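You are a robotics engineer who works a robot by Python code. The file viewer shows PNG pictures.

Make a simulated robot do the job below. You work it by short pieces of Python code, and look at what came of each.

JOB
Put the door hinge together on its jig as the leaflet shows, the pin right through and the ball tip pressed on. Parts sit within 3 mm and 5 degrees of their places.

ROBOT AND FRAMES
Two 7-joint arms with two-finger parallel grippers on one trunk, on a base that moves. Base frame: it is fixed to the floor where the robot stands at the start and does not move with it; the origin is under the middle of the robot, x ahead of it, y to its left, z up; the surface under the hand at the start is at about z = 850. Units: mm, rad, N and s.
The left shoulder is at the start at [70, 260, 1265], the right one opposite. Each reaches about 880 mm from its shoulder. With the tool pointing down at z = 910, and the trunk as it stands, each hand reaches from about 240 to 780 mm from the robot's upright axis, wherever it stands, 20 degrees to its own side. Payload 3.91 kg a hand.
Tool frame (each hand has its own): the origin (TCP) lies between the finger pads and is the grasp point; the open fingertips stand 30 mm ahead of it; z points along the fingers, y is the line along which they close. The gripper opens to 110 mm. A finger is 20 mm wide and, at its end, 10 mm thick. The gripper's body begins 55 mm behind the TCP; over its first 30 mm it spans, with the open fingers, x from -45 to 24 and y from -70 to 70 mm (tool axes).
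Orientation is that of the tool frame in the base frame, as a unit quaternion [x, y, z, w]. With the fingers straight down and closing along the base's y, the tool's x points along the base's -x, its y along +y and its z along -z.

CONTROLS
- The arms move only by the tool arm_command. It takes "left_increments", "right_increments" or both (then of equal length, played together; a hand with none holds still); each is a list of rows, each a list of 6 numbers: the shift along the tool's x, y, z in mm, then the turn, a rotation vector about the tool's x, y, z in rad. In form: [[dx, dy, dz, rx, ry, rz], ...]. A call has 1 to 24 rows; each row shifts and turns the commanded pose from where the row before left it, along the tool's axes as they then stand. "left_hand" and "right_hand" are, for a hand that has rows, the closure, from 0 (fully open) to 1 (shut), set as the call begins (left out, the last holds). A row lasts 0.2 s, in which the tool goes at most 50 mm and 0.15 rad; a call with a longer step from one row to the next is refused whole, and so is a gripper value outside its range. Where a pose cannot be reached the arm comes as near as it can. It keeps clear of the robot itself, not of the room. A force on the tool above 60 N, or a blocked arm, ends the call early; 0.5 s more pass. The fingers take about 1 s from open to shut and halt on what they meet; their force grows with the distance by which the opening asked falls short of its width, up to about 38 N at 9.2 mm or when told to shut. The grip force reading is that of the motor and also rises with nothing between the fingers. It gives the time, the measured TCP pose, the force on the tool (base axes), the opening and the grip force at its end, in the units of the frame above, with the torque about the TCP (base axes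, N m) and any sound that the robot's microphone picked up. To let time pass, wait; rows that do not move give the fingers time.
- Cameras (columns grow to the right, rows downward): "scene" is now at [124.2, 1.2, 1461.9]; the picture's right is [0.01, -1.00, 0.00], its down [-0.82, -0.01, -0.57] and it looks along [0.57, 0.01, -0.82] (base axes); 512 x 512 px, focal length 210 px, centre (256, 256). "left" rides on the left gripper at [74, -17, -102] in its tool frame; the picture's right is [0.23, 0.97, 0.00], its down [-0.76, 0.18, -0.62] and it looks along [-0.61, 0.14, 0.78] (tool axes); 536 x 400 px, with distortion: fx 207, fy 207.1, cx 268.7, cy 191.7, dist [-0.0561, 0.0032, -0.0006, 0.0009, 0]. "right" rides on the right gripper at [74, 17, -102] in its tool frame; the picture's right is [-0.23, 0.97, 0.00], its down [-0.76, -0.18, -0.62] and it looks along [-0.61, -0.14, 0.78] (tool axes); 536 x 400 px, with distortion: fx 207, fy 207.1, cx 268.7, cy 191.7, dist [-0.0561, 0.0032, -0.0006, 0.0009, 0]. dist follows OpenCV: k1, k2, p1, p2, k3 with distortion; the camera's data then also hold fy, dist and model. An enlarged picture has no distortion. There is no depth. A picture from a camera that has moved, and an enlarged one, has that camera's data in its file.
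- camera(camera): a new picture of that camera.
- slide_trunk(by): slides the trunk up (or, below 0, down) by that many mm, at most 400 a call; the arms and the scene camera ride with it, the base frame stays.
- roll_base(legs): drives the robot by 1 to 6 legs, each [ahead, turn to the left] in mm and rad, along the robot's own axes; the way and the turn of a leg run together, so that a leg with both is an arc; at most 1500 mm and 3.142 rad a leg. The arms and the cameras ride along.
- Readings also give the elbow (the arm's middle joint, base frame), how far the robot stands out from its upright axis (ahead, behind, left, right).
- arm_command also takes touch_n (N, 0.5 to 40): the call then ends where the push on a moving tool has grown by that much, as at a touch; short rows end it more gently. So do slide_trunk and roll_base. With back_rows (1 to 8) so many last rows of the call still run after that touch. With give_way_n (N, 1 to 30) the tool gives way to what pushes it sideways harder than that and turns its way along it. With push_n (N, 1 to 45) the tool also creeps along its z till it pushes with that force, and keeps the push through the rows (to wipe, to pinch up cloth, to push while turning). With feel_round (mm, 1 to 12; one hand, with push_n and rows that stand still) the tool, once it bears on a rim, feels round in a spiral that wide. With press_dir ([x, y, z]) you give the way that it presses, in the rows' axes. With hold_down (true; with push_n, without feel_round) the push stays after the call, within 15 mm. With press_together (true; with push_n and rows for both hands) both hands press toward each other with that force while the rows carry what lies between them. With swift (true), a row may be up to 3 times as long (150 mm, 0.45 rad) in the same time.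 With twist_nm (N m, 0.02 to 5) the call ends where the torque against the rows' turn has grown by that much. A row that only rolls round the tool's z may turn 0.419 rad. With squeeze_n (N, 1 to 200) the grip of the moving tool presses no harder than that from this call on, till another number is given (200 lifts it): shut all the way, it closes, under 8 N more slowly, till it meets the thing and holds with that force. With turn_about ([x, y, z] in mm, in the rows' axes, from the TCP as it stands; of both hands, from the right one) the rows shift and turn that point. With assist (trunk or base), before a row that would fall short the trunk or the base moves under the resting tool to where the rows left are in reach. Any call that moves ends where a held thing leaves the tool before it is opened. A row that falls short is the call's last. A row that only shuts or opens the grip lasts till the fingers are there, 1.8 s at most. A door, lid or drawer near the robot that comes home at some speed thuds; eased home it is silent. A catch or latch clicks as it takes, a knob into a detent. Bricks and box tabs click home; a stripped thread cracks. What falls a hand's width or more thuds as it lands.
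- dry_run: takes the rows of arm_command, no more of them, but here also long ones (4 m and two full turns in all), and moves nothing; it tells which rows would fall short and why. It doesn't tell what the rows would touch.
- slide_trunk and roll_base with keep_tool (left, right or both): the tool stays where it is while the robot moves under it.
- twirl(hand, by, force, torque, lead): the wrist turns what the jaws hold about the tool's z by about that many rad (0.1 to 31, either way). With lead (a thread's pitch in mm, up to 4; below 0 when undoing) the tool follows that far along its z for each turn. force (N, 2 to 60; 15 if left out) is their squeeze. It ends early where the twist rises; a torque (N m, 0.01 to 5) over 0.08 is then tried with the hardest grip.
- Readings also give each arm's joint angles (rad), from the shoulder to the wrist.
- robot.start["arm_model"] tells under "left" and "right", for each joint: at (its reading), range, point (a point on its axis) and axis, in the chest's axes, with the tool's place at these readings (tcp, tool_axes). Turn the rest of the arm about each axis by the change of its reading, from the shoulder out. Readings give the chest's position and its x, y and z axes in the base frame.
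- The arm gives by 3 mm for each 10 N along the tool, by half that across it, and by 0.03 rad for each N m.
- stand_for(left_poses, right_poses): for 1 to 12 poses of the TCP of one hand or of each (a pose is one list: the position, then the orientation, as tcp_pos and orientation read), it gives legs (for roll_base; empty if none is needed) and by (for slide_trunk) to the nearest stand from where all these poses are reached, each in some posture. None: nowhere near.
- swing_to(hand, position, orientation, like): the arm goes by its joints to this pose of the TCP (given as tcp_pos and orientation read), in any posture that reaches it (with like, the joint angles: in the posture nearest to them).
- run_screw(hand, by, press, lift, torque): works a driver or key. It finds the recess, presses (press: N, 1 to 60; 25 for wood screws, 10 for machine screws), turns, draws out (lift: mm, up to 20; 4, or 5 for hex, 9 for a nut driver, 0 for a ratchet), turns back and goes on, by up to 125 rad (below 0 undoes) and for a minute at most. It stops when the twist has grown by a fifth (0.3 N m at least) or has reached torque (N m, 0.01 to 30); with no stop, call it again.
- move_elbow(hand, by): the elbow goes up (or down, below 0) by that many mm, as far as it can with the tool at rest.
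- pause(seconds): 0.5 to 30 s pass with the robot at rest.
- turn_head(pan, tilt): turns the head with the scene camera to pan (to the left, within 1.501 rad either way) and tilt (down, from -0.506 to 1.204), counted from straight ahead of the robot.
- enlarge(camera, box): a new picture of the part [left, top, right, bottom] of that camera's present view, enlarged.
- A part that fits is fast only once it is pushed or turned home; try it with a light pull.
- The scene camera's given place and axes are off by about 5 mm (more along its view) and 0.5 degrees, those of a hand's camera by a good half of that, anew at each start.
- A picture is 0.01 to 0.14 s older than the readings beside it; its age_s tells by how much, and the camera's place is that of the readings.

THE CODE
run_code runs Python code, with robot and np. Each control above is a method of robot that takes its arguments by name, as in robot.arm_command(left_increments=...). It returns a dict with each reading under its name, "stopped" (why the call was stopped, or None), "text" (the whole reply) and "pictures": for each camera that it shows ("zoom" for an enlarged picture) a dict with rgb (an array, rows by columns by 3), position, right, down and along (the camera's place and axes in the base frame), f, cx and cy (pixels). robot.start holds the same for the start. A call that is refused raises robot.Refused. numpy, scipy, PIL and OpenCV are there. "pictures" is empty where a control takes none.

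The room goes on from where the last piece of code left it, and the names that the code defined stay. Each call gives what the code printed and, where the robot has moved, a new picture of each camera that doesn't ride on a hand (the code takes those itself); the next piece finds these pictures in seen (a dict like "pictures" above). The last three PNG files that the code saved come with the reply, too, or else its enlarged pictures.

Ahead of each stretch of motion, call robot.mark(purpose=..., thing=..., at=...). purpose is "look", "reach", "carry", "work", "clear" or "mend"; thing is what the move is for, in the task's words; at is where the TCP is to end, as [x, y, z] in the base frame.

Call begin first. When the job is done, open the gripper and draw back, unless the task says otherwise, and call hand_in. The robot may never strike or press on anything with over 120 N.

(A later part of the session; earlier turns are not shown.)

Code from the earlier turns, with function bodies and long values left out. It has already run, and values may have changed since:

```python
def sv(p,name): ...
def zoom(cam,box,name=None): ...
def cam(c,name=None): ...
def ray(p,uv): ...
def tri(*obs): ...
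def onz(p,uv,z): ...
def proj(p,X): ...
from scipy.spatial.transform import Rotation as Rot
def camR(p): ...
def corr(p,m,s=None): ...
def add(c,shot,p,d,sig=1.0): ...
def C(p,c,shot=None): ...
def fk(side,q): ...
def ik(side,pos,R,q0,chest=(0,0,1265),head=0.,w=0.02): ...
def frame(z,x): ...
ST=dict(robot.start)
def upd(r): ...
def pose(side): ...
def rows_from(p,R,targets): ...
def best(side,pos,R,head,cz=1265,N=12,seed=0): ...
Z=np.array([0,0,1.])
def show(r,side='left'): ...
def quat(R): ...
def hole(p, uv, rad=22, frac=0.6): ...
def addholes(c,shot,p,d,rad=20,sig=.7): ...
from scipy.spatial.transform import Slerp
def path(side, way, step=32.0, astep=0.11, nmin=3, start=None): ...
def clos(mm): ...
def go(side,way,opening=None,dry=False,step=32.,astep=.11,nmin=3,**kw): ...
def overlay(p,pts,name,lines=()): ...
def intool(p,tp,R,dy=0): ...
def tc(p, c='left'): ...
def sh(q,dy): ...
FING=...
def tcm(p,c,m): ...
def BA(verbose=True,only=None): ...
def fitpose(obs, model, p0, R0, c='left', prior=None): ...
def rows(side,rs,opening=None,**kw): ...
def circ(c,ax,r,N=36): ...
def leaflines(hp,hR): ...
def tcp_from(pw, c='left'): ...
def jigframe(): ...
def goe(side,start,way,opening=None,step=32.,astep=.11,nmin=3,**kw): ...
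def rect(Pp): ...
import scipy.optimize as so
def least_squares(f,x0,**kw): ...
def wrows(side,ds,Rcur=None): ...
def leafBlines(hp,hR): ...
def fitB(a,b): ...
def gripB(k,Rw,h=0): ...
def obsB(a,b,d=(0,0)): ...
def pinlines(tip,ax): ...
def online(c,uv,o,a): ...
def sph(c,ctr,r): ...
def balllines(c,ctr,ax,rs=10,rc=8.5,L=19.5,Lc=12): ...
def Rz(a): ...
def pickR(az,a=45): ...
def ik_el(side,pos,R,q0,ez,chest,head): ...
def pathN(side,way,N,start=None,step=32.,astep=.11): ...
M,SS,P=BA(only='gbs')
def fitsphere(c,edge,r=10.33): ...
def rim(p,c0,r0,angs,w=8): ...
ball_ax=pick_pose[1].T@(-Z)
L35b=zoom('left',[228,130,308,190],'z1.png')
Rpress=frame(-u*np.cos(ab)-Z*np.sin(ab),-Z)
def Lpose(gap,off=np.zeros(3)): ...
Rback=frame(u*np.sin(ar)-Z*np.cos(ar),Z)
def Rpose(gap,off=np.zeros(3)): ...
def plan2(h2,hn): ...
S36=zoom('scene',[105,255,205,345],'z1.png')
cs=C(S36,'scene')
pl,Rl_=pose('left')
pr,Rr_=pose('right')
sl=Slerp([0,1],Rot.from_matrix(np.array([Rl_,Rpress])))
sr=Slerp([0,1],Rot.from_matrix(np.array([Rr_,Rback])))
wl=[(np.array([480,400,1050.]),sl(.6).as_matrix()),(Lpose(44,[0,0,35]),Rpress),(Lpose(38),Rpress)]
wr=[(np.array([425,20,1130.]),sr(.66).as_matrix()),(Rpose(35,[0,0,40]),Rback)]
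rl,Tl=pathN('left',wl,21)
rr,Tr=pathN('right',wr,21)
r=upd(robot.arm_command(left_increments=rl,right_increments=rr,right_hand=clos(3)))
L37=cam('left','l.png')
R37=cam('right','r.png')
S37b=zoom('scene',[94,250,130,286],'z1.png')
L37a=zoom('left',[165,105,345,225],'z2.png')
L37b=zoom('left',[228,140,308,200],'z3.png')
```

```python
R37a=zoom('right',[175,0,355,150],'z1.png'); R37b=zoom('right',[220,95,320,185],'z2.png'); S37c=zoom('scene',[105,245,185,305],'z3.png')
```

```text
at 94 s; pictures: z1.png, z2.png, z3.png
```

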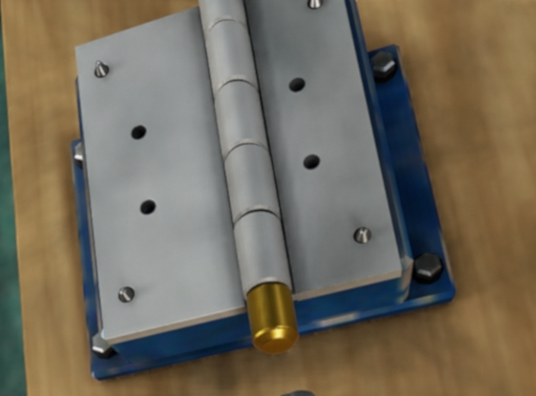

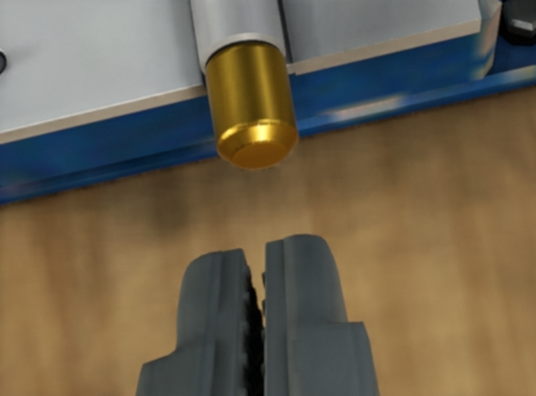

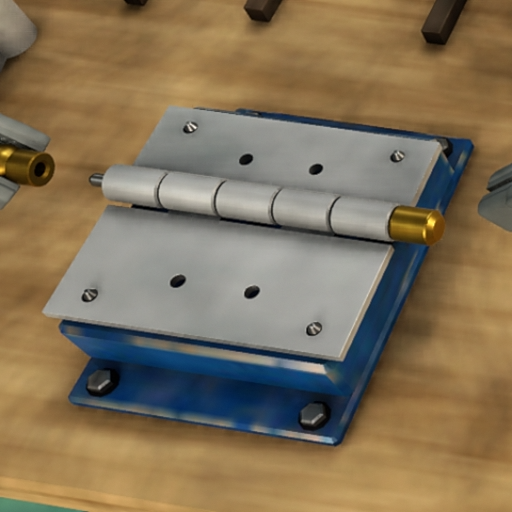

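```python
add('left','L37',L37a,dict(sNL=(113,221),sNR=(146,261),KB2=(160,235),KB3=(168,248)),1.2)
add('left','L37',L37b,dict(sFR=(306,377),KA2=(307,315),KA3=(276,335)),1.5)
add('right','R37',R37a,dict(sNL=(99.5,63),sNR=(126,293),sFR=(364,232),KB2=(138.5,132),KB3=(148,206.5),KA2=(296.5,85),KA3=(311.5,162)))
add('right','R37',R37b,dict(Khead=(258,155)),2)
add('scene','S37',S37c,dict(sFL=(190,124.5),sFR=(397,153.5),sNL=(88,292.5),sNR=(313,326),KA2=(246,159.5),KA3=(316,169),KB2=(178,281),KB3=(252,292),Khead=(434,229)),1.2)
FING+= [('right',R37b,(243,249),-1.15,1),('right',R37b,(265,241),1.15,1)]
M,SS,P=BA(only='sK')
u,n=jigframe(); RJ=np.array([n,u,Z]).T
kJ=(P['sNL']+P['sNR']+P['sFL']+P['sFR'])/4+9.5*n; kJ[2]=P['JB2'][2]+5.75; print('kJ',kJ)
for k in('KA2','KA3','KB2','KB3','JA2','JA3','JB2','JB3','Khead'): print(k,RJ.T@(P[k]-kJ))
pe,Re=tcp_from(C(L37,'left','L37')); print('L',pe,pose('left')[0])
pr_,Rr_=tcp_from(C(R37,'right','R37'),'right'); print('R',pr_,pose('right')[0],'edge',RJ.T@(pr_+Rr_@[10,0,30]-kJ))
def ballfit(p,c0,r0,angs):
    e=rim(p,c0,r0,angs); return fitsphere(tcm(p,'left',M['left']),e)[0]
Xb=ballfit(L37b,(260,201),92,np.r_[np.arange(-135,-30,8),np.arange(50,125,8)]); print('ball in tool',Xb, ballfit(L35b,(258,272),93,np.r_[np.arange(-135,-30,8),np.arange(50,125,8)]))
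print('ball',RJ.T@(pe+Re@Xb-kJ),'axis',RJ.T@Re@ball_ax)
cs=C(S37b,'scene','S37')
for nm,uv in(('mouth',(248,163)),('ball c',(160,148)),('pin tip',(358,186)),('pin',(385,187))): print(nm,online(cs,uv,kJ,u))
tl=tcm(L37b,'left',M['left']); ta=tcm(L35b,'left',M['left'])
overlay(tl,[],'z1.png',balllines(tl,Xb,ball_ax,10.33,8.9,19.5,12.5)+[circ(Re.T@(kJ+74*u-pe),Re.T@u,9.4),circ(Re.T@(kJ+75*u-pe),Re.T@u,5)])
overlay(cs,[],'z2.png',balllines(cs,pe+Re@Xb,Re@ball_ax,10.33,8.9,19.5,12.5)+pinlines(kJ+88*u,u)[:4]+[circ(kJ+74*u,u,9.4)])
```

```text
rms 0.5381846418308829 fing [0.44 0.64 0.45]
scene [-1.84 -4.6  -2.49] [0.03 0.21 0.04]
left [ 1.3  -1.29 -6.75] [-0.09  0.01 -0.26]
right [-0.61 -1.71 -2.61] [-0.3   0.06 -0.24]
L0 [0.2  1.02 0.12] [-0.    0.    0.06]
L1 [-0.3  -0.25 -0.28] [ 0.03  0.01 -0.06]
L17 [ 0.37 -1.28  0.93] [ 0.01  0.01 -0.01]
L19 [ 0.15 -0.3  -1.02] [ 0.01  0.01 -0.  ]
L2 [-0.12  1.16 -1.12] [-0.01 -0.03  0.  ]
L23 [ 0.67 -0.55 -0.22] [ 0.02  0.03 -0.01]
L3 [-0.13  0.01 -0.09] [-0. -0.  0.]
L31 [ 0.13 -0.15 -0.47] [-0.01 -0.03  0.02]
L37 [ 0.25 -0.06  0.46] [0.   0.01 0.01]
L5 [-0.16 -0.1   0.45] [-0.02  0.   -0.01]
L6 [-0.88 -0.55  0.5 ] [ 0.01 -0.01 -0.02]
L8 [-0.34  0.04  0.14] [-0.01  0.   -0.  ]
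R0 [ 0.07 -0.68 -0.53] [ 0.04  0.02 -0.02]
R31 [-0.01  0.15  0.15] [-0.01 -0.01  0.01]
R37 [-1.08  0.25  0.28] [-0.04 -0.02 -0.02]
S0 [-0.1  -0.05  0.12] [-0.02 -0.01  0.04]
S20 [-0.05 -0.02 -0.01] [-0.   -0.   -0.01]
S23 [ 0.1  -0.09 -0.16] [ 0.02 -0.   -0.  ]
S31 [ 0.05 -0.04  0.06] [ 0.02  0.03 -0.02]
S37 [ 0.15  0.08 -0.07] [-0.01 -0.   -0.01]
S8 [-0.21 -0.    0.02] [-0.01 -0.   -0.  ]
KA2 [471.03 420.95 894.95] [0.39 0.57 0.64]
KA3 [468.98 383.08 894.89] [0.4  0.55 0.67]
KB2 [399.31 424.89 895.07] [0.45 0.63 0.72]
KB3 [397.5  387.18 894.92] [0.44 0.62 0.76]
Khead [438.43 307.87 899.15] [0.52 0.95 1.57]
sFL [487.59 456.79 898.52] [0.32 0.29 0.62]
sFR [481.19 343.06 898.58] [0.3  0.28 0.61]
sNL [388.15 462.38 898.61] [0.33 0.32 0.61]
sNR [381.76 348.64 898.43] [0.3  0.3  0.62]
bad L8 sFR [2.45 0.56]
yaw from u, v 3.2166935284401834 3.215843111147278 99.59051366876282
kJ [444.16 402.19 901.38]
KA2 [25.78 20.24 -6.43]
KA3 [ 25.85 -17.68  -6.49]
KB2 [-46.05  20.15  -6.31]
KB3 [-45.75 -17.6   -6.46]
JA2 [25.79 18.92 -5.74]
JA3 [ 25.99 -18.9   -5.78]
JB2 [-45.95  19.03  -5.75]
JB3 [-45.91 -18.81  -5.75]
Khead [ -0.42 -94.49  -2.23]
L [452.55 550.32 915.01] [452.4 551.8 913.4]
R [435.95 242.7  952.85] [435.8 243.9 952.8] edge [   0.8  -130.7    38.84]
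ball in tool [-2.08  0.45 22.74] [-0.52  0.04 19.38]
ball [  0.42 130.89  -1.08] axis [-0.01 -1.   -0.  ]
mouth (np.float64(114.70821221998976), np.float64(-0.3531324363765137), array([-0.89,  0.05, -0.46]))
ball c (np.float64(136.50154099525105), np.float64(-0.8877458318912657), array([-0.89,  0.05, -0.46]))
pin tip (np.float64(87.4155474974659), np.float64(1.257606463780943), array([-0.89,  0.05, -0.46]))
pin (np.float64(80.993789190179), np.float64(0.6172351988259211), array([-0.89,  0.05, -0.46]))
at 94 s; pictures: z1.png, z2.png
```

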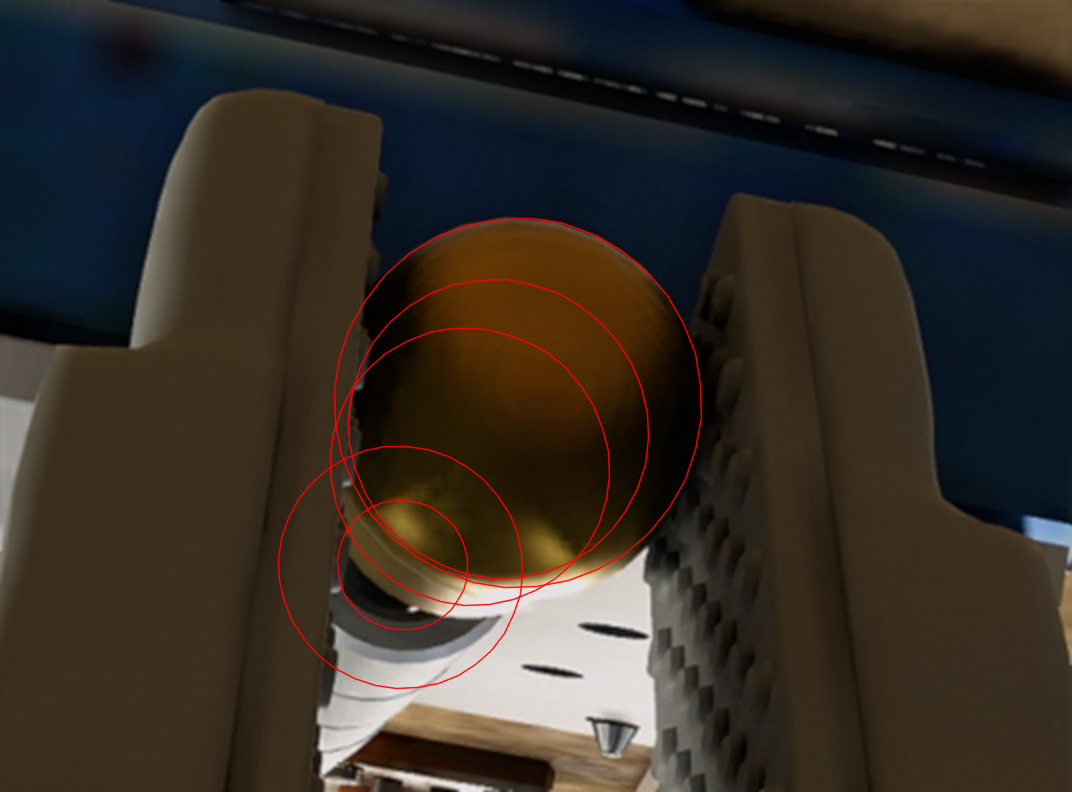

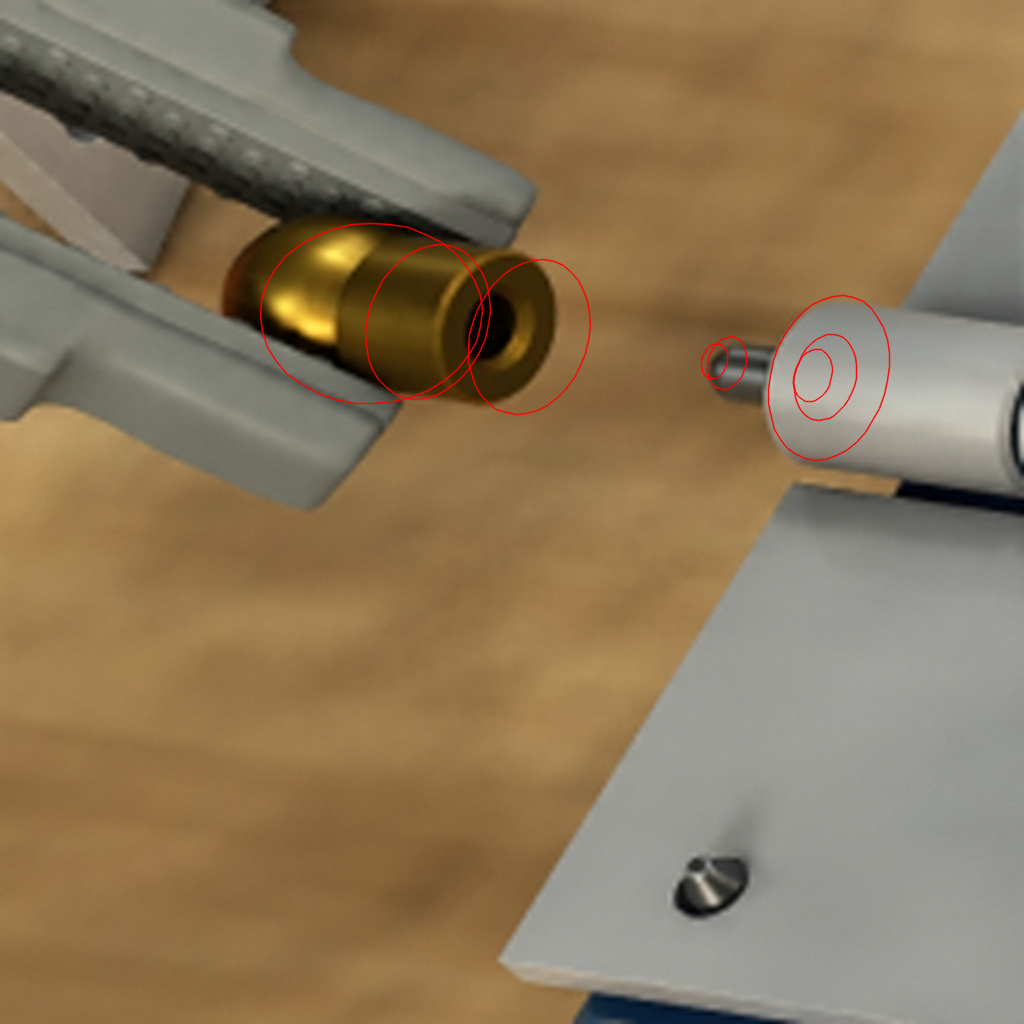

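```python
ball_hp=np.array([-0.6,0.05,19.8])
pl,Rl_=pose('left'); pr,Rr_=pose('right')
dl=-0.7*n-1.3*Z-(114.5-94)*u
edge=pr_+Rr_@[9.7,0,30]; dr=kJ+RJ@np.array([-0.4,-100,-1.3])-edge; print(dl,dr)
rl,Tl=pathN('left',[(pl+dl,Rl_)],6); rr,Tr=pathN('right',[(pr+dr*[.6,.6,.8],Rback),(pr+dr,Rback)],6)
robot.mark(purpose='reach',thing='hinge pin head',at=[float(a) for a in pr+dr])
r=upd(robot.arm_command(left_increments=rl,right_increments=rr,right_hand=1.0)); show(r); show(r,'right')
L38b=zoom('left',[228,140,308,200],'z1.png'); R38b=zoom('right',[220,95,320,185],'z2.png'); S38=zoom('scene',[98,240,188,300],'z3.png'); S38b=zoom('scene',[98,250,130,282])
```

```text
[ -1.85 -20.43  -1.3 ] [  0.47  30.92 -39.91]
left max step 4.3 0.0
right max step 11.4 0.001
t 95.9 stopped None
left [451.3, 531.0, 913.3] [0.674, 0.633, -0.278, 0.26] F [-0.9, -0.5, -0.6] T [-0.02, -0.03, -0.02] open 18.4 38.5 q [1.491, 0.915, -2.18, 0.916, -1.026, 1.127, -0.063] chest [0.9, 0.5, 1269.8]
  > left joints allow a turn about the tool's z of: [3.316, -3.491]
  > right joints allow a turn about the tool's z of: [4.014, -1.92]
t 95.9 stopped None
right [435.3, 274.7, 913.4] [0.662, 0.63, 0.294, -0.281] F [-0.8, 0.3, -0.5] T [0.01, -0.01, -0.01] open 0.0 29.4 q [1.361, -0.138, -1.955, 1.422, -0.34, -0.208, -1.592] chest [0.9, 0.5, 1269.8]
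  > left joints allow a turn about the tool's z of: [3.316, -3.491]
  > right joints allow a turn about the tool's z of: [4.014, -1.92]
at 96 s; pictures: scene, z1.png, z2.png, z3.png
```

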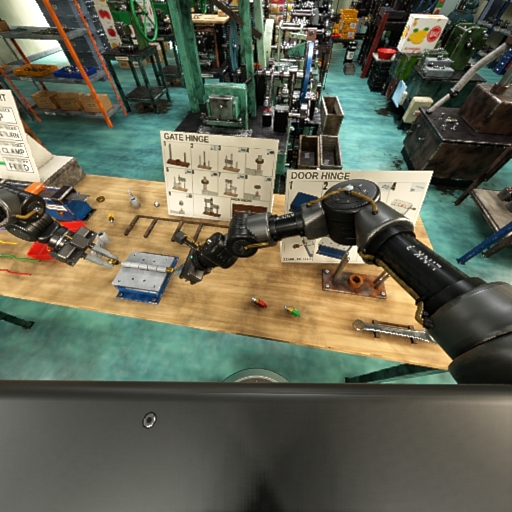

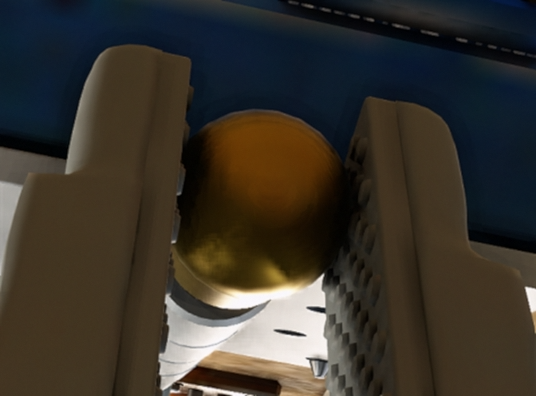

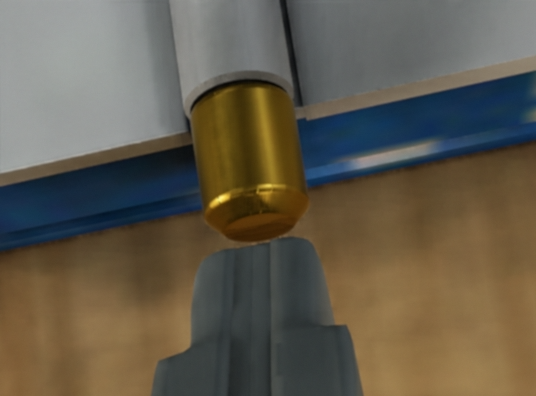

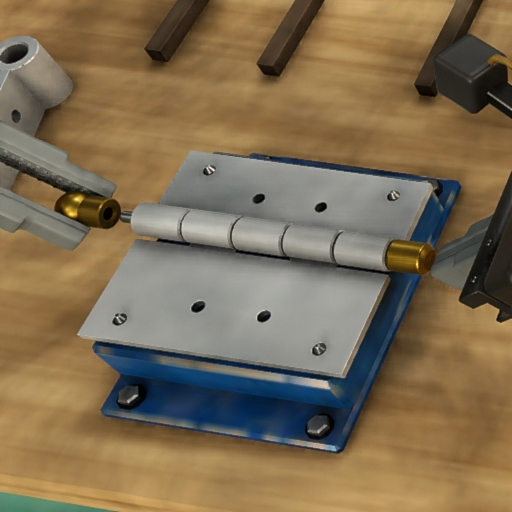

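```python
pr,Rr_=pose('right')
robot.mark(purpose='work',thing='hinge pin head',at=[float(a) for a in pr+5*u])
r=rows('right',wrows('right',[2*u,1.5*u,1*u,1*u,1*u,1*u,1*u]),touch_n=4)
print('went',(pose('right')[0]-pr)@u)
R39b=zoom('right',[220,95,320,185],'z1.png'); S39b=zoom('scene',[98,250,130,282],'z2.png'); S39c=zoom('scene',[158,254,190,286],'z3.png')
```

```text
t 97.5 stopped stopped in row 5 (right hand): the force on the tool changed by as much as was asked; the commanded pose now lies on the row's line, as far along as the tool got
right [435.8, 277.9, 914.4] [0.662, 0.63, 0.294, -0.281] F [1.0, -1.2, -0.5] T [-0.04, -0.03, -0.02] open 0.0 29.1 q [1.36, -0.145, -1.953, 1.414, -0.344, -0.206, -1.59] chest [1.0, 0.3, 1269.8]
  > right joints allow a turn about the tool's z of: [3.84, -1.92]
  > stopped in row 5 (right hand): the force on the tool changed by as much as was asked; the commanded pose now lies on the row's line, as far along as the tool got
went 3.223014467690603
at 98 s; pictures: scene, z1.png, z2.png, z3.png
```

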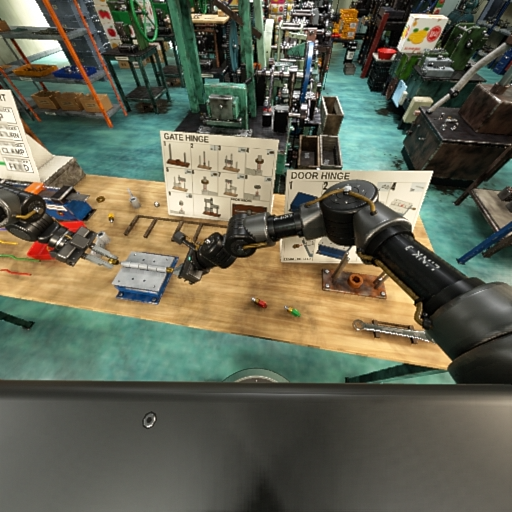

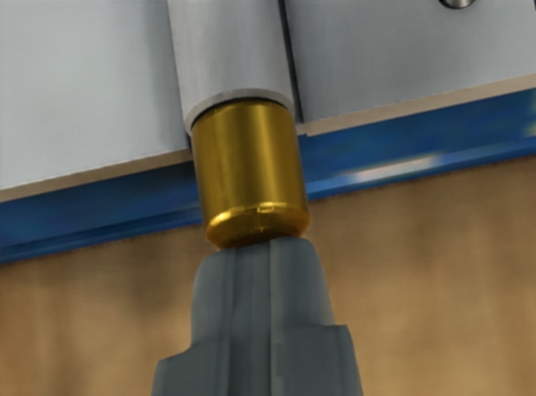

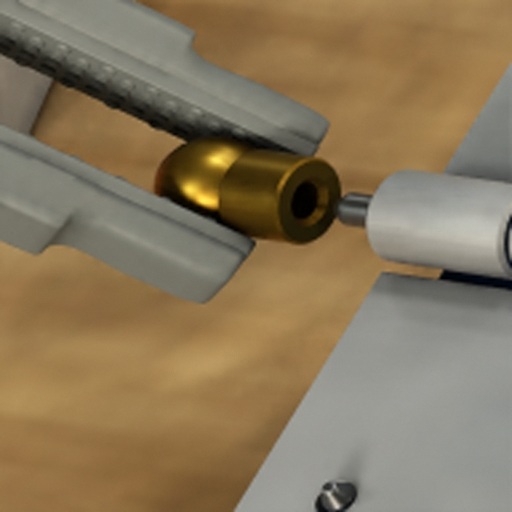

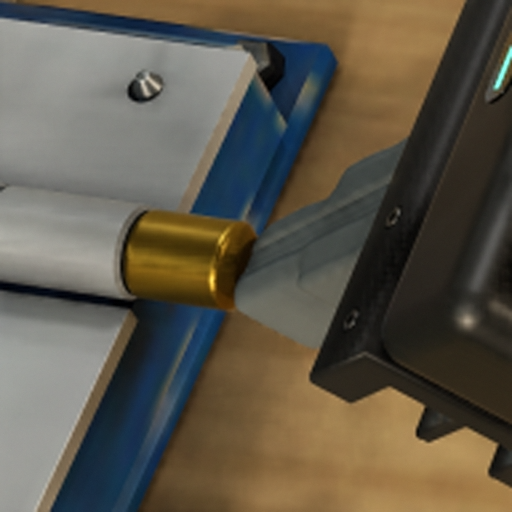

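```python
cs=C(S39b,'scene')
o_=[online(cs,uv,kJ,u) for uv in((309,200),(366,210.5),(345,208.5))]; print(o_)
pe,Re=tcp_from(C(L38b,'left')); 
t38=tcm(L38b,'left',M['left'])
# knuckle rim as seen by the hand camera, and the mouth's rim
def fitcirc(c,edge,ctr,ax,r):
    a=np.cross(ax,[0,1,0]);a/=np.linalg.norm(a);b=np.cross(ax,a)
    pts=[]
    for e in edge:
        o,d=ray(c,e); X=o+d*((ctr-o)@ax)/(d@ax); pts.append([(X-ctr)@a,(X-ctr)@b])
    pts=np.array(pts); s=so.least_squares(lambda x:np.linalg.norm(pts-x,axis=1)-r,[0,0]); return ctr+s.x[0]*a+s.x[1]*b,s.fun
ax=Re.T@(-u)
ck,res=fitcirc(t38,[(168,311),(185,322),(207,327),(232,323),(252,313),(268,300)],ball_hp+(19.5+20)*ax,ax,9.4); print('knuckle rel. ball line',RJ.T@Re@(ck-ball_hp),res)
cm,res=fitcirc(t38,[(175,273),(190,293),(210,304),(235,309),(260,304)],ball_hp+19*ax,ax,8.9); print('mouth',RJ.T@Re@(cm-ball_hp),res)
overlay(t38,[],'z1.png',[circ(ck,ax,9.4),circ(cm,ax,8.9),sph(t38,ball_hp,10.33)])
```

```text
[(np.float64(94.04523491085205), np.float64(0.040681097485662024), array([-0.89,  0.05, -0.46])), (np.float64(81.5874267023603), np.float64(0.5014461031045268), array([-0.89,  0.05, -0.46])), (np.float64(86.0841540118918), np.float64(0.7017217828916615), array([-0.89,  0.05, -0.46]))]
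knuckle rel. ball line [ -0.64 -39.5   -0.13] [ 0.03  0.09  0.02 -0.16 -0.13  0.22]
mouth [  0.06 -19.     0.27] [-0.13  0.11  0.04  0.03 -0.09]
at 98 s; pictures: z1.png
```

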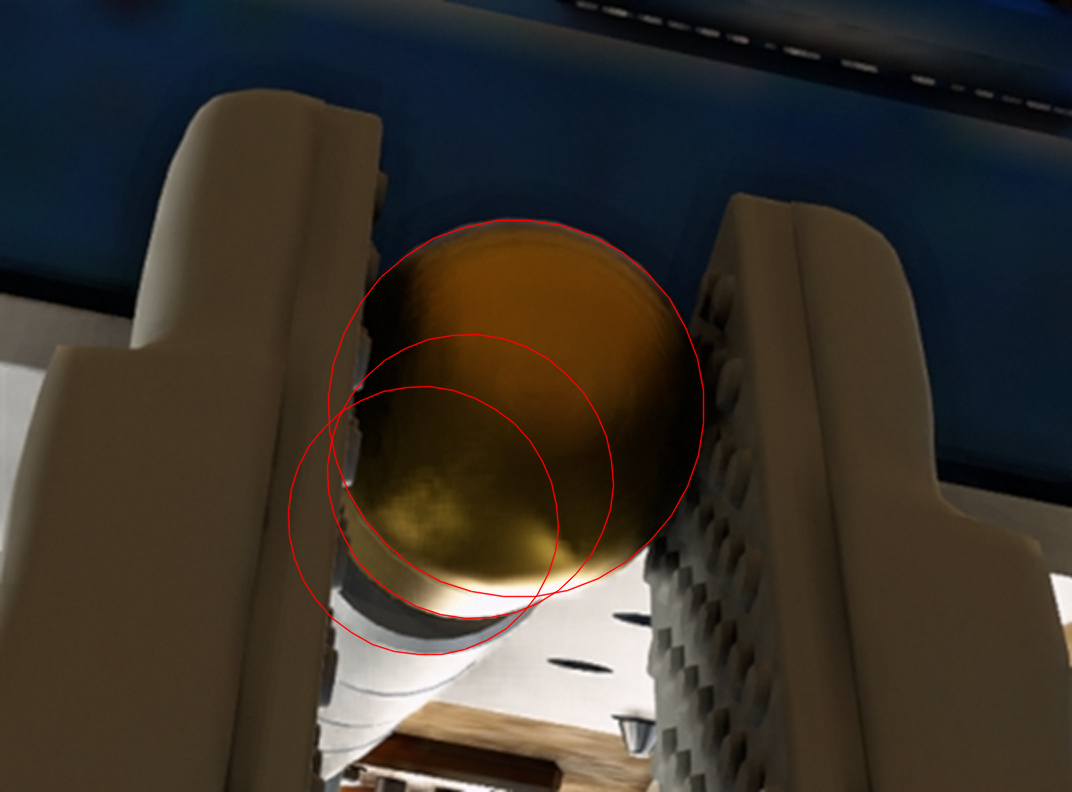

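```python
pl0,Rl_=pose('left'); pr0,_=pose('right')
robot.mark(purpose='work',thing='ball tip',at=[float(a) for a in pl0-18*u])
r=rows('left',wrows('left',[-2*u-0.5*n-0.5*Z]+[-2*u]*2+[-1.5*u]*8),touch_n=6); show(r,'right')
print('went',RJ.T@(pose('left')[0]-pl0),RJ.T@(pose('right')[0]-pr0))
S40b=zoom('scene',[98,250,130,282],'z1.png'); R40b=zoom('right',[220,95,320,185],'z2.png'); L40b=zoom('left',[228,140,308,200],'z3.png')
```

```text
t 100.2 stopped stopped in row 11 (left hand): the force on the tool changed by as much as was asked; the commanded pose now lies on the row's line, as far along as the tool got
left [450.7, 518.3, 912.4] [0.673, 0.635, -0.276, 0.26] F [0.1, 0.2, 2.2] T [-0.04, -0.01, 0.04] open 18.3 38.0 q [1.478, 0.948, -2.101, 0.995, -1.035, 1.045, -0.023] chest [0.9, 0.5, 1269.8]
  > left joints allow a turn about the tool's z of: [3.316, -3.316]
  > stopped in row 11 (left hand): the force on the tool changed by as much as was asked; the commanded pose now lies on the row's line, as far along as the tool got
t 100.2 stopped stopped in row 11 (left hand): the force on the tool changed by as much as was asked; the commanded pose now lies on the row's line, as far along as the tool got
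right [435.7, 276.8, 913.6] [0.662, 0.63, 0.294, -0.281] F [0.0, -0.2, -0.2] T [0.05, -0.02, 0.0] open 0.0 29.2 q [1.36, -0.143, -1.953, 1.415, -0.342, -0.206, -1.592] chest [0.9, 0.5, 1269.8]
  > left joints allow a turn about the tool's z of: [3.316, -3.316]
  > stopped in row 11 (left hand): the force on the tool changed by as much as was asked; the commanded pose now lies on the row's line, as far along as the tool got
went [ -0.1  -12.43  -1.  ] [-0.04 -1.1  -0.8 ]
at 100 s; pictures: scene, z1.png, z2.png, z3.png
```

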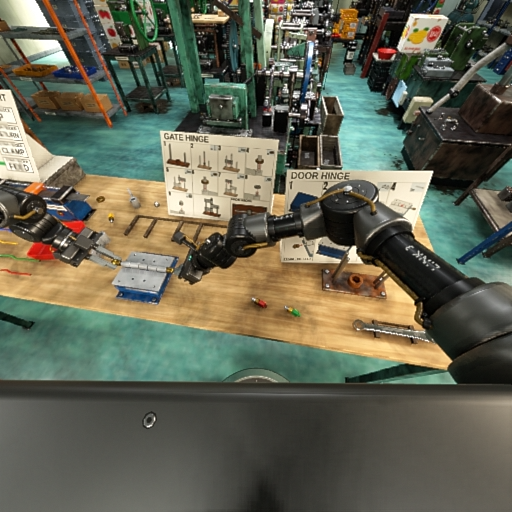

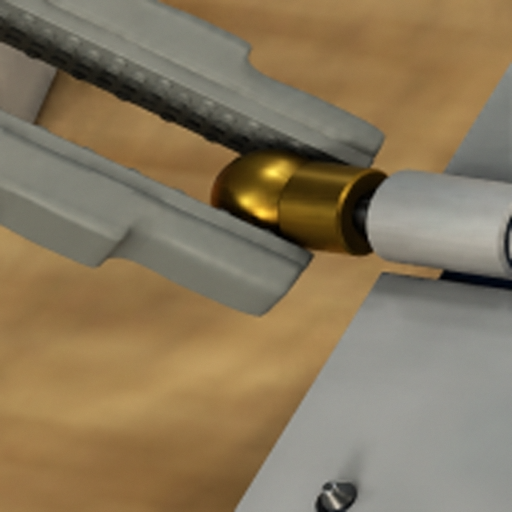

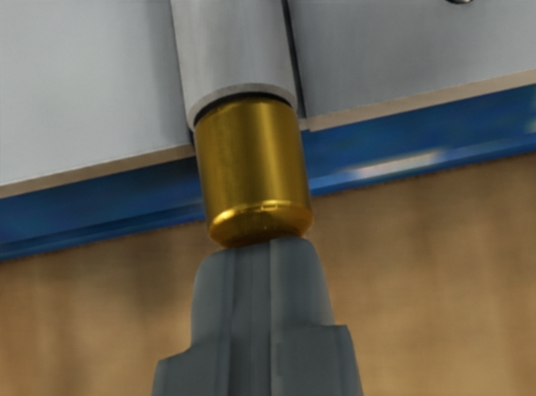

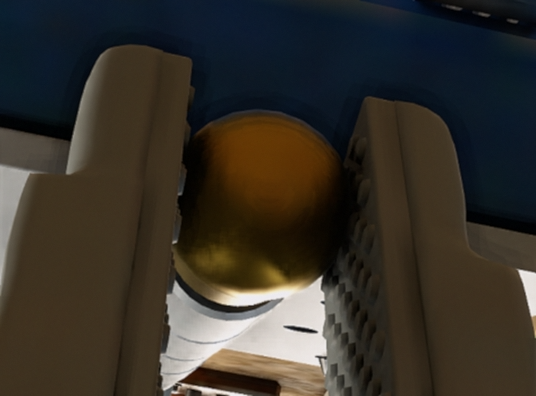

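```python
def both(dl,dr,**kw):
    r=upd(robot.arm_command(left_increments=[list(map(float,x)) for x in wrows('left',dl)],right_increments=[list(map(float,x)) for x in wrows('right',dr)],**kw)); show(r); show(r,'right'); return r
r=both([-1.25*u-0.07*Z]*13,[0.95*u-0.07*Z]*13,touch_n=30)
print('went',RJ.T@(pose('left')[0]-pl0),RJ.T@(pose('right')[0]-pr0))
S41b=zoom('scene',[98,250,130,282],'z1.png'); R41b=zoom('right',[220,95,320,185],'z2.png'); L41b=zoom('left',[228,140,308,200],'z3.png')
```

```text
t 103.6 stopped stopped in row 13 (right hand): the force on the tool changed by as much as was asked; the commanded pose now lies on the row's line, as far along as the tool got
left [450.9, 513.3, 913.0] [0.674, 0.635, -0.273, 0.261] F [1.1, -0.7, -0.5] T [0.02, 0.0, 0.06] open 18.1 38.1 q [1.468, 0.967, -2.058, 1.037, -1.033, 1.0, 0.0] chest [1.1, 0.1, 1269.8]
  > left joints allow a turn about the tool's z of: [3.316, -3.316]
  > right joints allow a turn about the tool's z of: [3.84, -1.92]
  > heard: snap
  > stopped in row 13 (right hand): the force on the tool changed by as much as was asked; the commanded pose now lies on the row's line, as far along as the tool got
t 103.6 stopped stopped in row 13 (right hand): the force on the tool changed by as much as was asked; the commanded pose now lies on the row's line, as far along as the tool got
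right [436.6, 278.1, 913.8] [0.662, 0.631, 0.292, -0.28] F [-0.3, -1.5, -0.2] T [0.0, 0.01, 0.01] open 0.0 29.5 q [1.361, -0.148, -1.951, 1.408, -0.353, -0.199, -1.59] chest [1.1, 0.1, 1269.8]
  > left joints allow a turn about the tool's z of: [3.316, -3.316]
  > right joints allow a turn about the tool's z of: [3.84, -1.92]
  > heard: snap
  > stopped in row 13 (right hand): the force on the tool changed by as much as was asked; the commanded pose now lies on the row's line, as far along as the tool got
went [  0.38 -17.41  -0.4 ] [ 0.79  0.24 -0.6 ]
at 104 s; pictures: scene, z1.png, z2.png, z3.png
```

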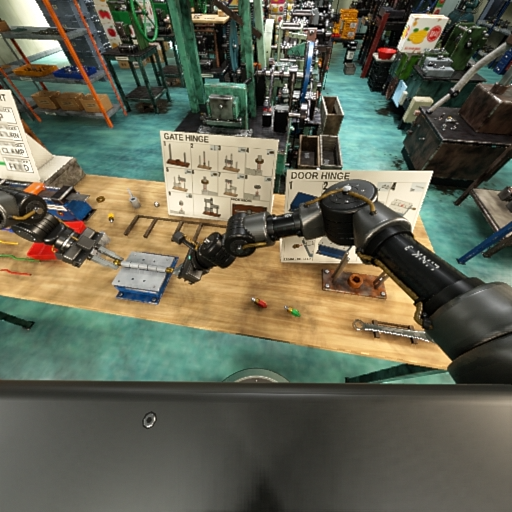

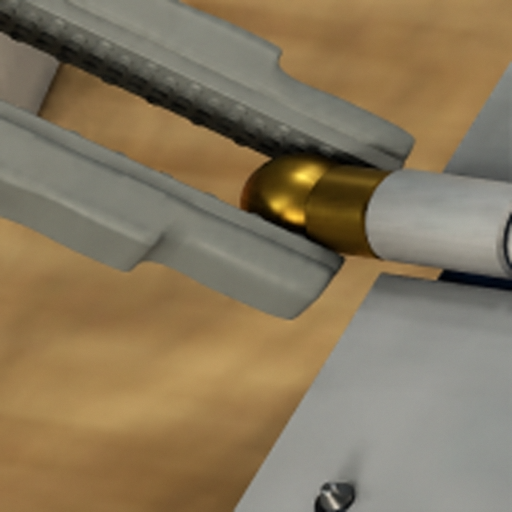

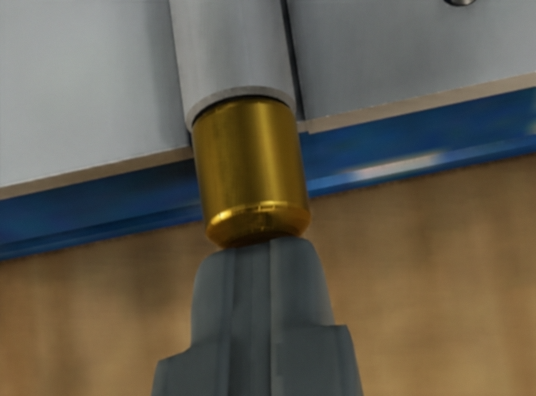

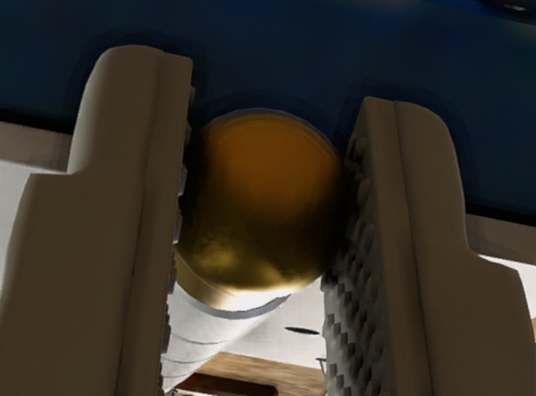

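```python
pl1,_=pose('left')
r=rows('left',wrows('left',[1*u]*7),touch_n=7)
print('went',RJ.T@(pose('left')[0]-pl1))
S42b=zoom('scene',[98,250,130,282],'z1.png'); R42b=zoom('right',[220,95,320,185],'z2.png')
```

```text
t 105.0 stopped stopped in row 4 (left hand): the force on the tool changed by as much as was asked; the commanded pose now lies on the row's line, as far along as the tool got
left [451.1, 513.5, 912.8] [0.674, 0.633, -0.278, 0.26] F [1.0, -0.8, -0.3] T [-0.02, -0.02, 0.02] open 18.1 37.8 q [1.471, 0.948, -2.084, 1.007, -1.04, 1.035, -0.019] chest [-0.5, -1.3, 1270.2]
  > left joints allow a turn about the tool's z of: [3.316, -3.316]
  > stopped in row 4 (left hand): the force on the tool changed by as much as was asked; the commanded pose now lies on the row's line, as far along as the tool got
went [ 0.19  0.21 -0.2 ]
at 105 s; pictures: scene, z1.png, z2.png
```

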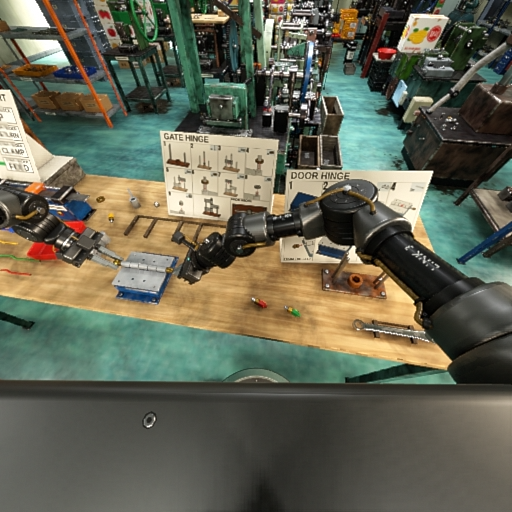

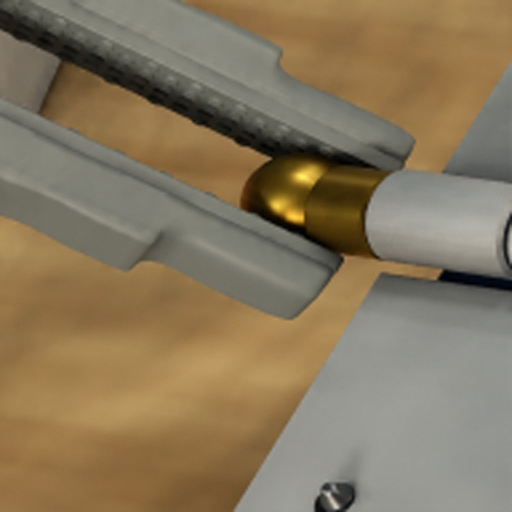

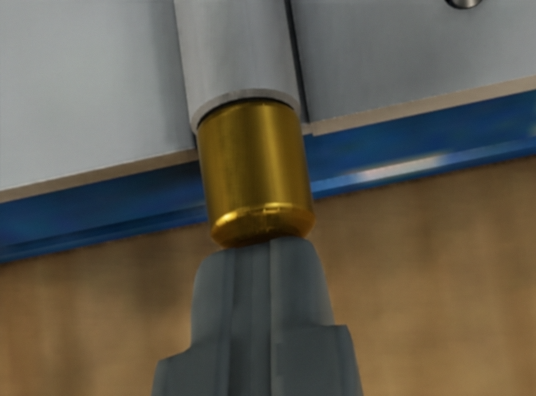

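```python
pl,Rl_=pose('left'); pr,Rr_=pose('right')
robot.mark(purpose='clear',thing='door hinge',at=[float(a) for a in pl+45*u+110*Z])
r=upd(robot.arm_command(left_increments=[list(map(float,x)) for x in wrows('left',[0*u,0*u,3*u+3*Z,9*u+11*Z,12*u+18*Z])],right_increments=[list(map(float,x)) for x in wrows('right',[-1*u,-3*u,-6*u+3*Z,-10*u+11*Z,-12*u+18*Z])],left_hand=clos(42))); print(r['stopped'])
r=upd(robot.arm_command(left_increments=[list(map(float,x)) for x in wrows('left',[8*u+22*Z,7*u+26*Z,4*u+20*Z,2*u+10*Z])],right_increments=[list(map(float,x)) for x in wrows('right',[-10*u+22*Z,-9*u+26*Z,-6*u+20*Z,-3*u+10*Z])],left_hand=0.0,right_hand=0.0)); show(r); show(r,'right')
S43=zoom('scene',[100,240,185,310],'z1.png'); R43=cam('right','r.png'); L43=cam('left','l.png')
```

```text
None
t 108.9 stopped None
left [453.7, 556.1, 1021.5] [0.673, 0.633, -0.279, 0.261] F [-1.0, -0.1, 0.0] T [0.0, 0.0, -0.02] open 110.1 0.0 q [1.808, 0.901, -2.447, 0.932, -1.213, 1.295, -0.176] chest [-0.5, -0.1, 1270.3]
  > left joints allow a turn about the tool's z of: [2.967, -3.316]
  > right joints allow a turn about the tool's z of: [4.887, -1.92]
t 108.9 stopped None
right [431.3, 219.4, 1023.7] [0.663, 0.631, 0.293, -0.277] F [-0.3, 0.3, 0.5] T [-0.02, 0.04, -0.01] open 109.7 0.1 q [1.574, 0.033, -1.822, 1.77, -0.506, -0.255, -1.398] chest [-0.5, -0.1, 1270.3]
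  > left joints allow a turn about the tool's z of: [2.967, -3.316]
  > right joints allow a turn about the tool's z of: [4.887, -1.92]
at 109 s; pictures: scene, z1.png, r.png, l.png
```

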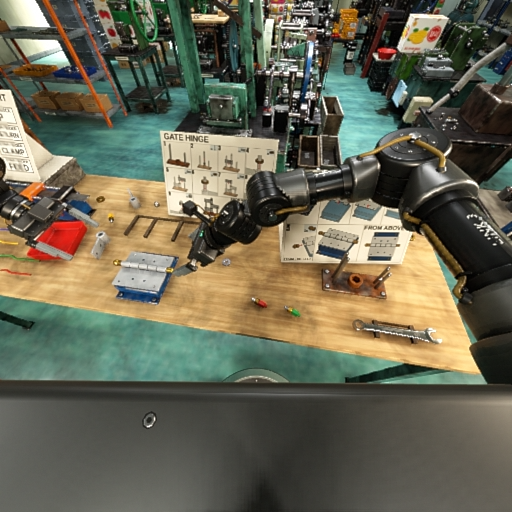

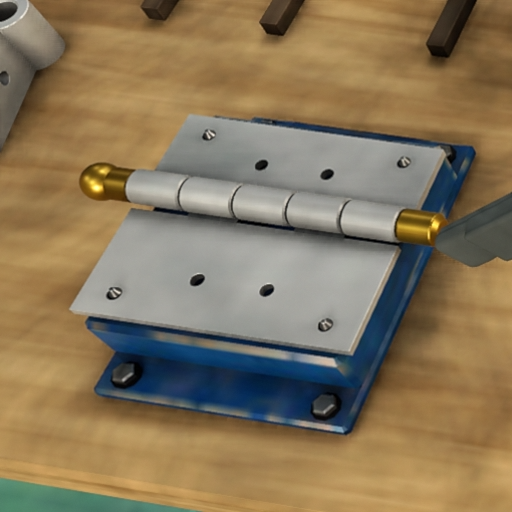

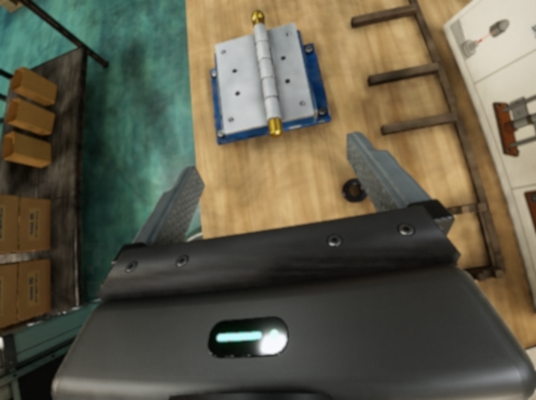

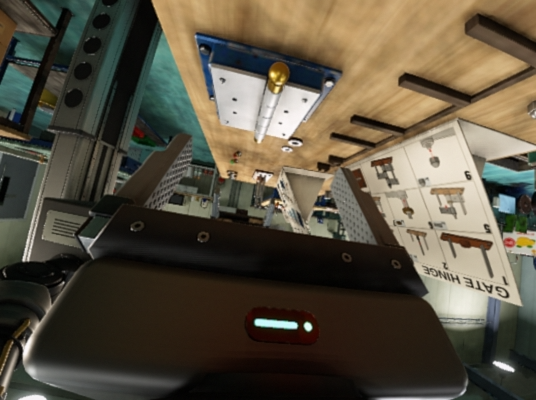

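```python
L43a=zoom('left',[190,30,350,150],'z1.png'); R43a=zoom('right',[185,0,355,150],'z2.png'); S43b=zoom('scene',[103,245,145,287],'z3.png')
```

```text
at 109 s; pictures: z1.png, z2.png, z3.png
```

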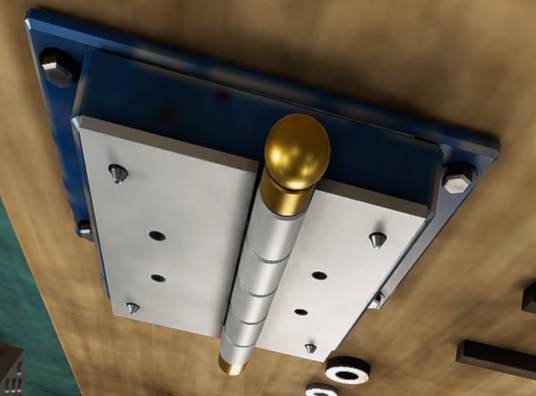

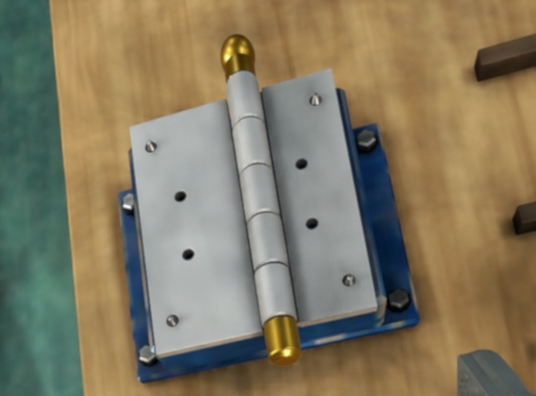

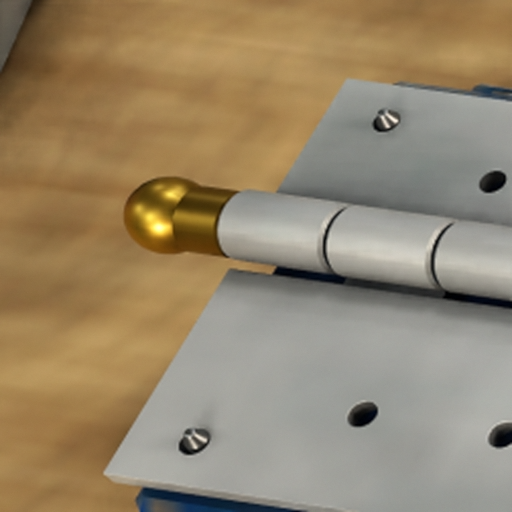

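```python
add('left','L43',L43a,dict(sNL=(118.5,181),sNR=(132,312),sFL=(377,245),sFR=(311,351),FB2=(157,236),FB3=(158,278),FA2=(319,275.5),FA3=(301,312),Fball=(297,153)),1.2)
add('right','R43',R43a,dict(sNL=(150,143),sNR=(172,319),sFL=(315,96.5),sFR=(350,278),FB2=(180.5,196.5),FB3=(188,254.5),FA2=(301,163.5),FA3=(312,223.5),Fball=(237.5,54),Fhead=(285,357)),1.2)
add('scene','S43',S43,dict(sFL=(208,132.5),sFR=(404,159.5),sNL=(113,291),sNR=(325,322.5),FA2=(261.5,164.5),FA3=(327,174.5),FB2=(197.5,280),FB3=(267,290),Fball=(101,181)),1.2)
M,SS,P=BA(verbose=False)
u,n=jigframe(); RJ=np.array([n,u,Z]).T
k0=(P['sNL']+P['sNR']+P['sFL']+P['sFR'])/4+9.5*n
for k in('FA2','FA3','FB2','FB3','JA2','JA3','JB2','JB3','Fball'): print(k,RJ.T@(P[k]-k0))
print('head end',online(C(R43a,'right','R43'),(285,357),k0+1.8*Z,u))
```

```text
yaw from u, v 3.209341140449541 3.2075513855747158 99.63781844990139
FA2 [26.06 19.93 -2.77]
FA3 [ 26.04 -18.07  -2.87]
FB2 [-45.86  19.63  -3.04]
FB3 [-45.71 -18.18  -3.06]
JA2 [25.78 18.9  -2.88]
JA3 [ 25.97 -18.93  -2.92]
JB2 [-45.97  19.02  -2.89]
JB3 [-45.94 -18.82  -2.89]
Fball [ 0.33 97.2   1.63]
head end (np.float64(-93.72318597093874), np.float64(-0.04470890694163775), array([-1.  ,  0.06,  0.06]))
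at 109 s; pictures: none, as the robot has not moved
```

Request:
hand_in()

```text
Handed in.
```

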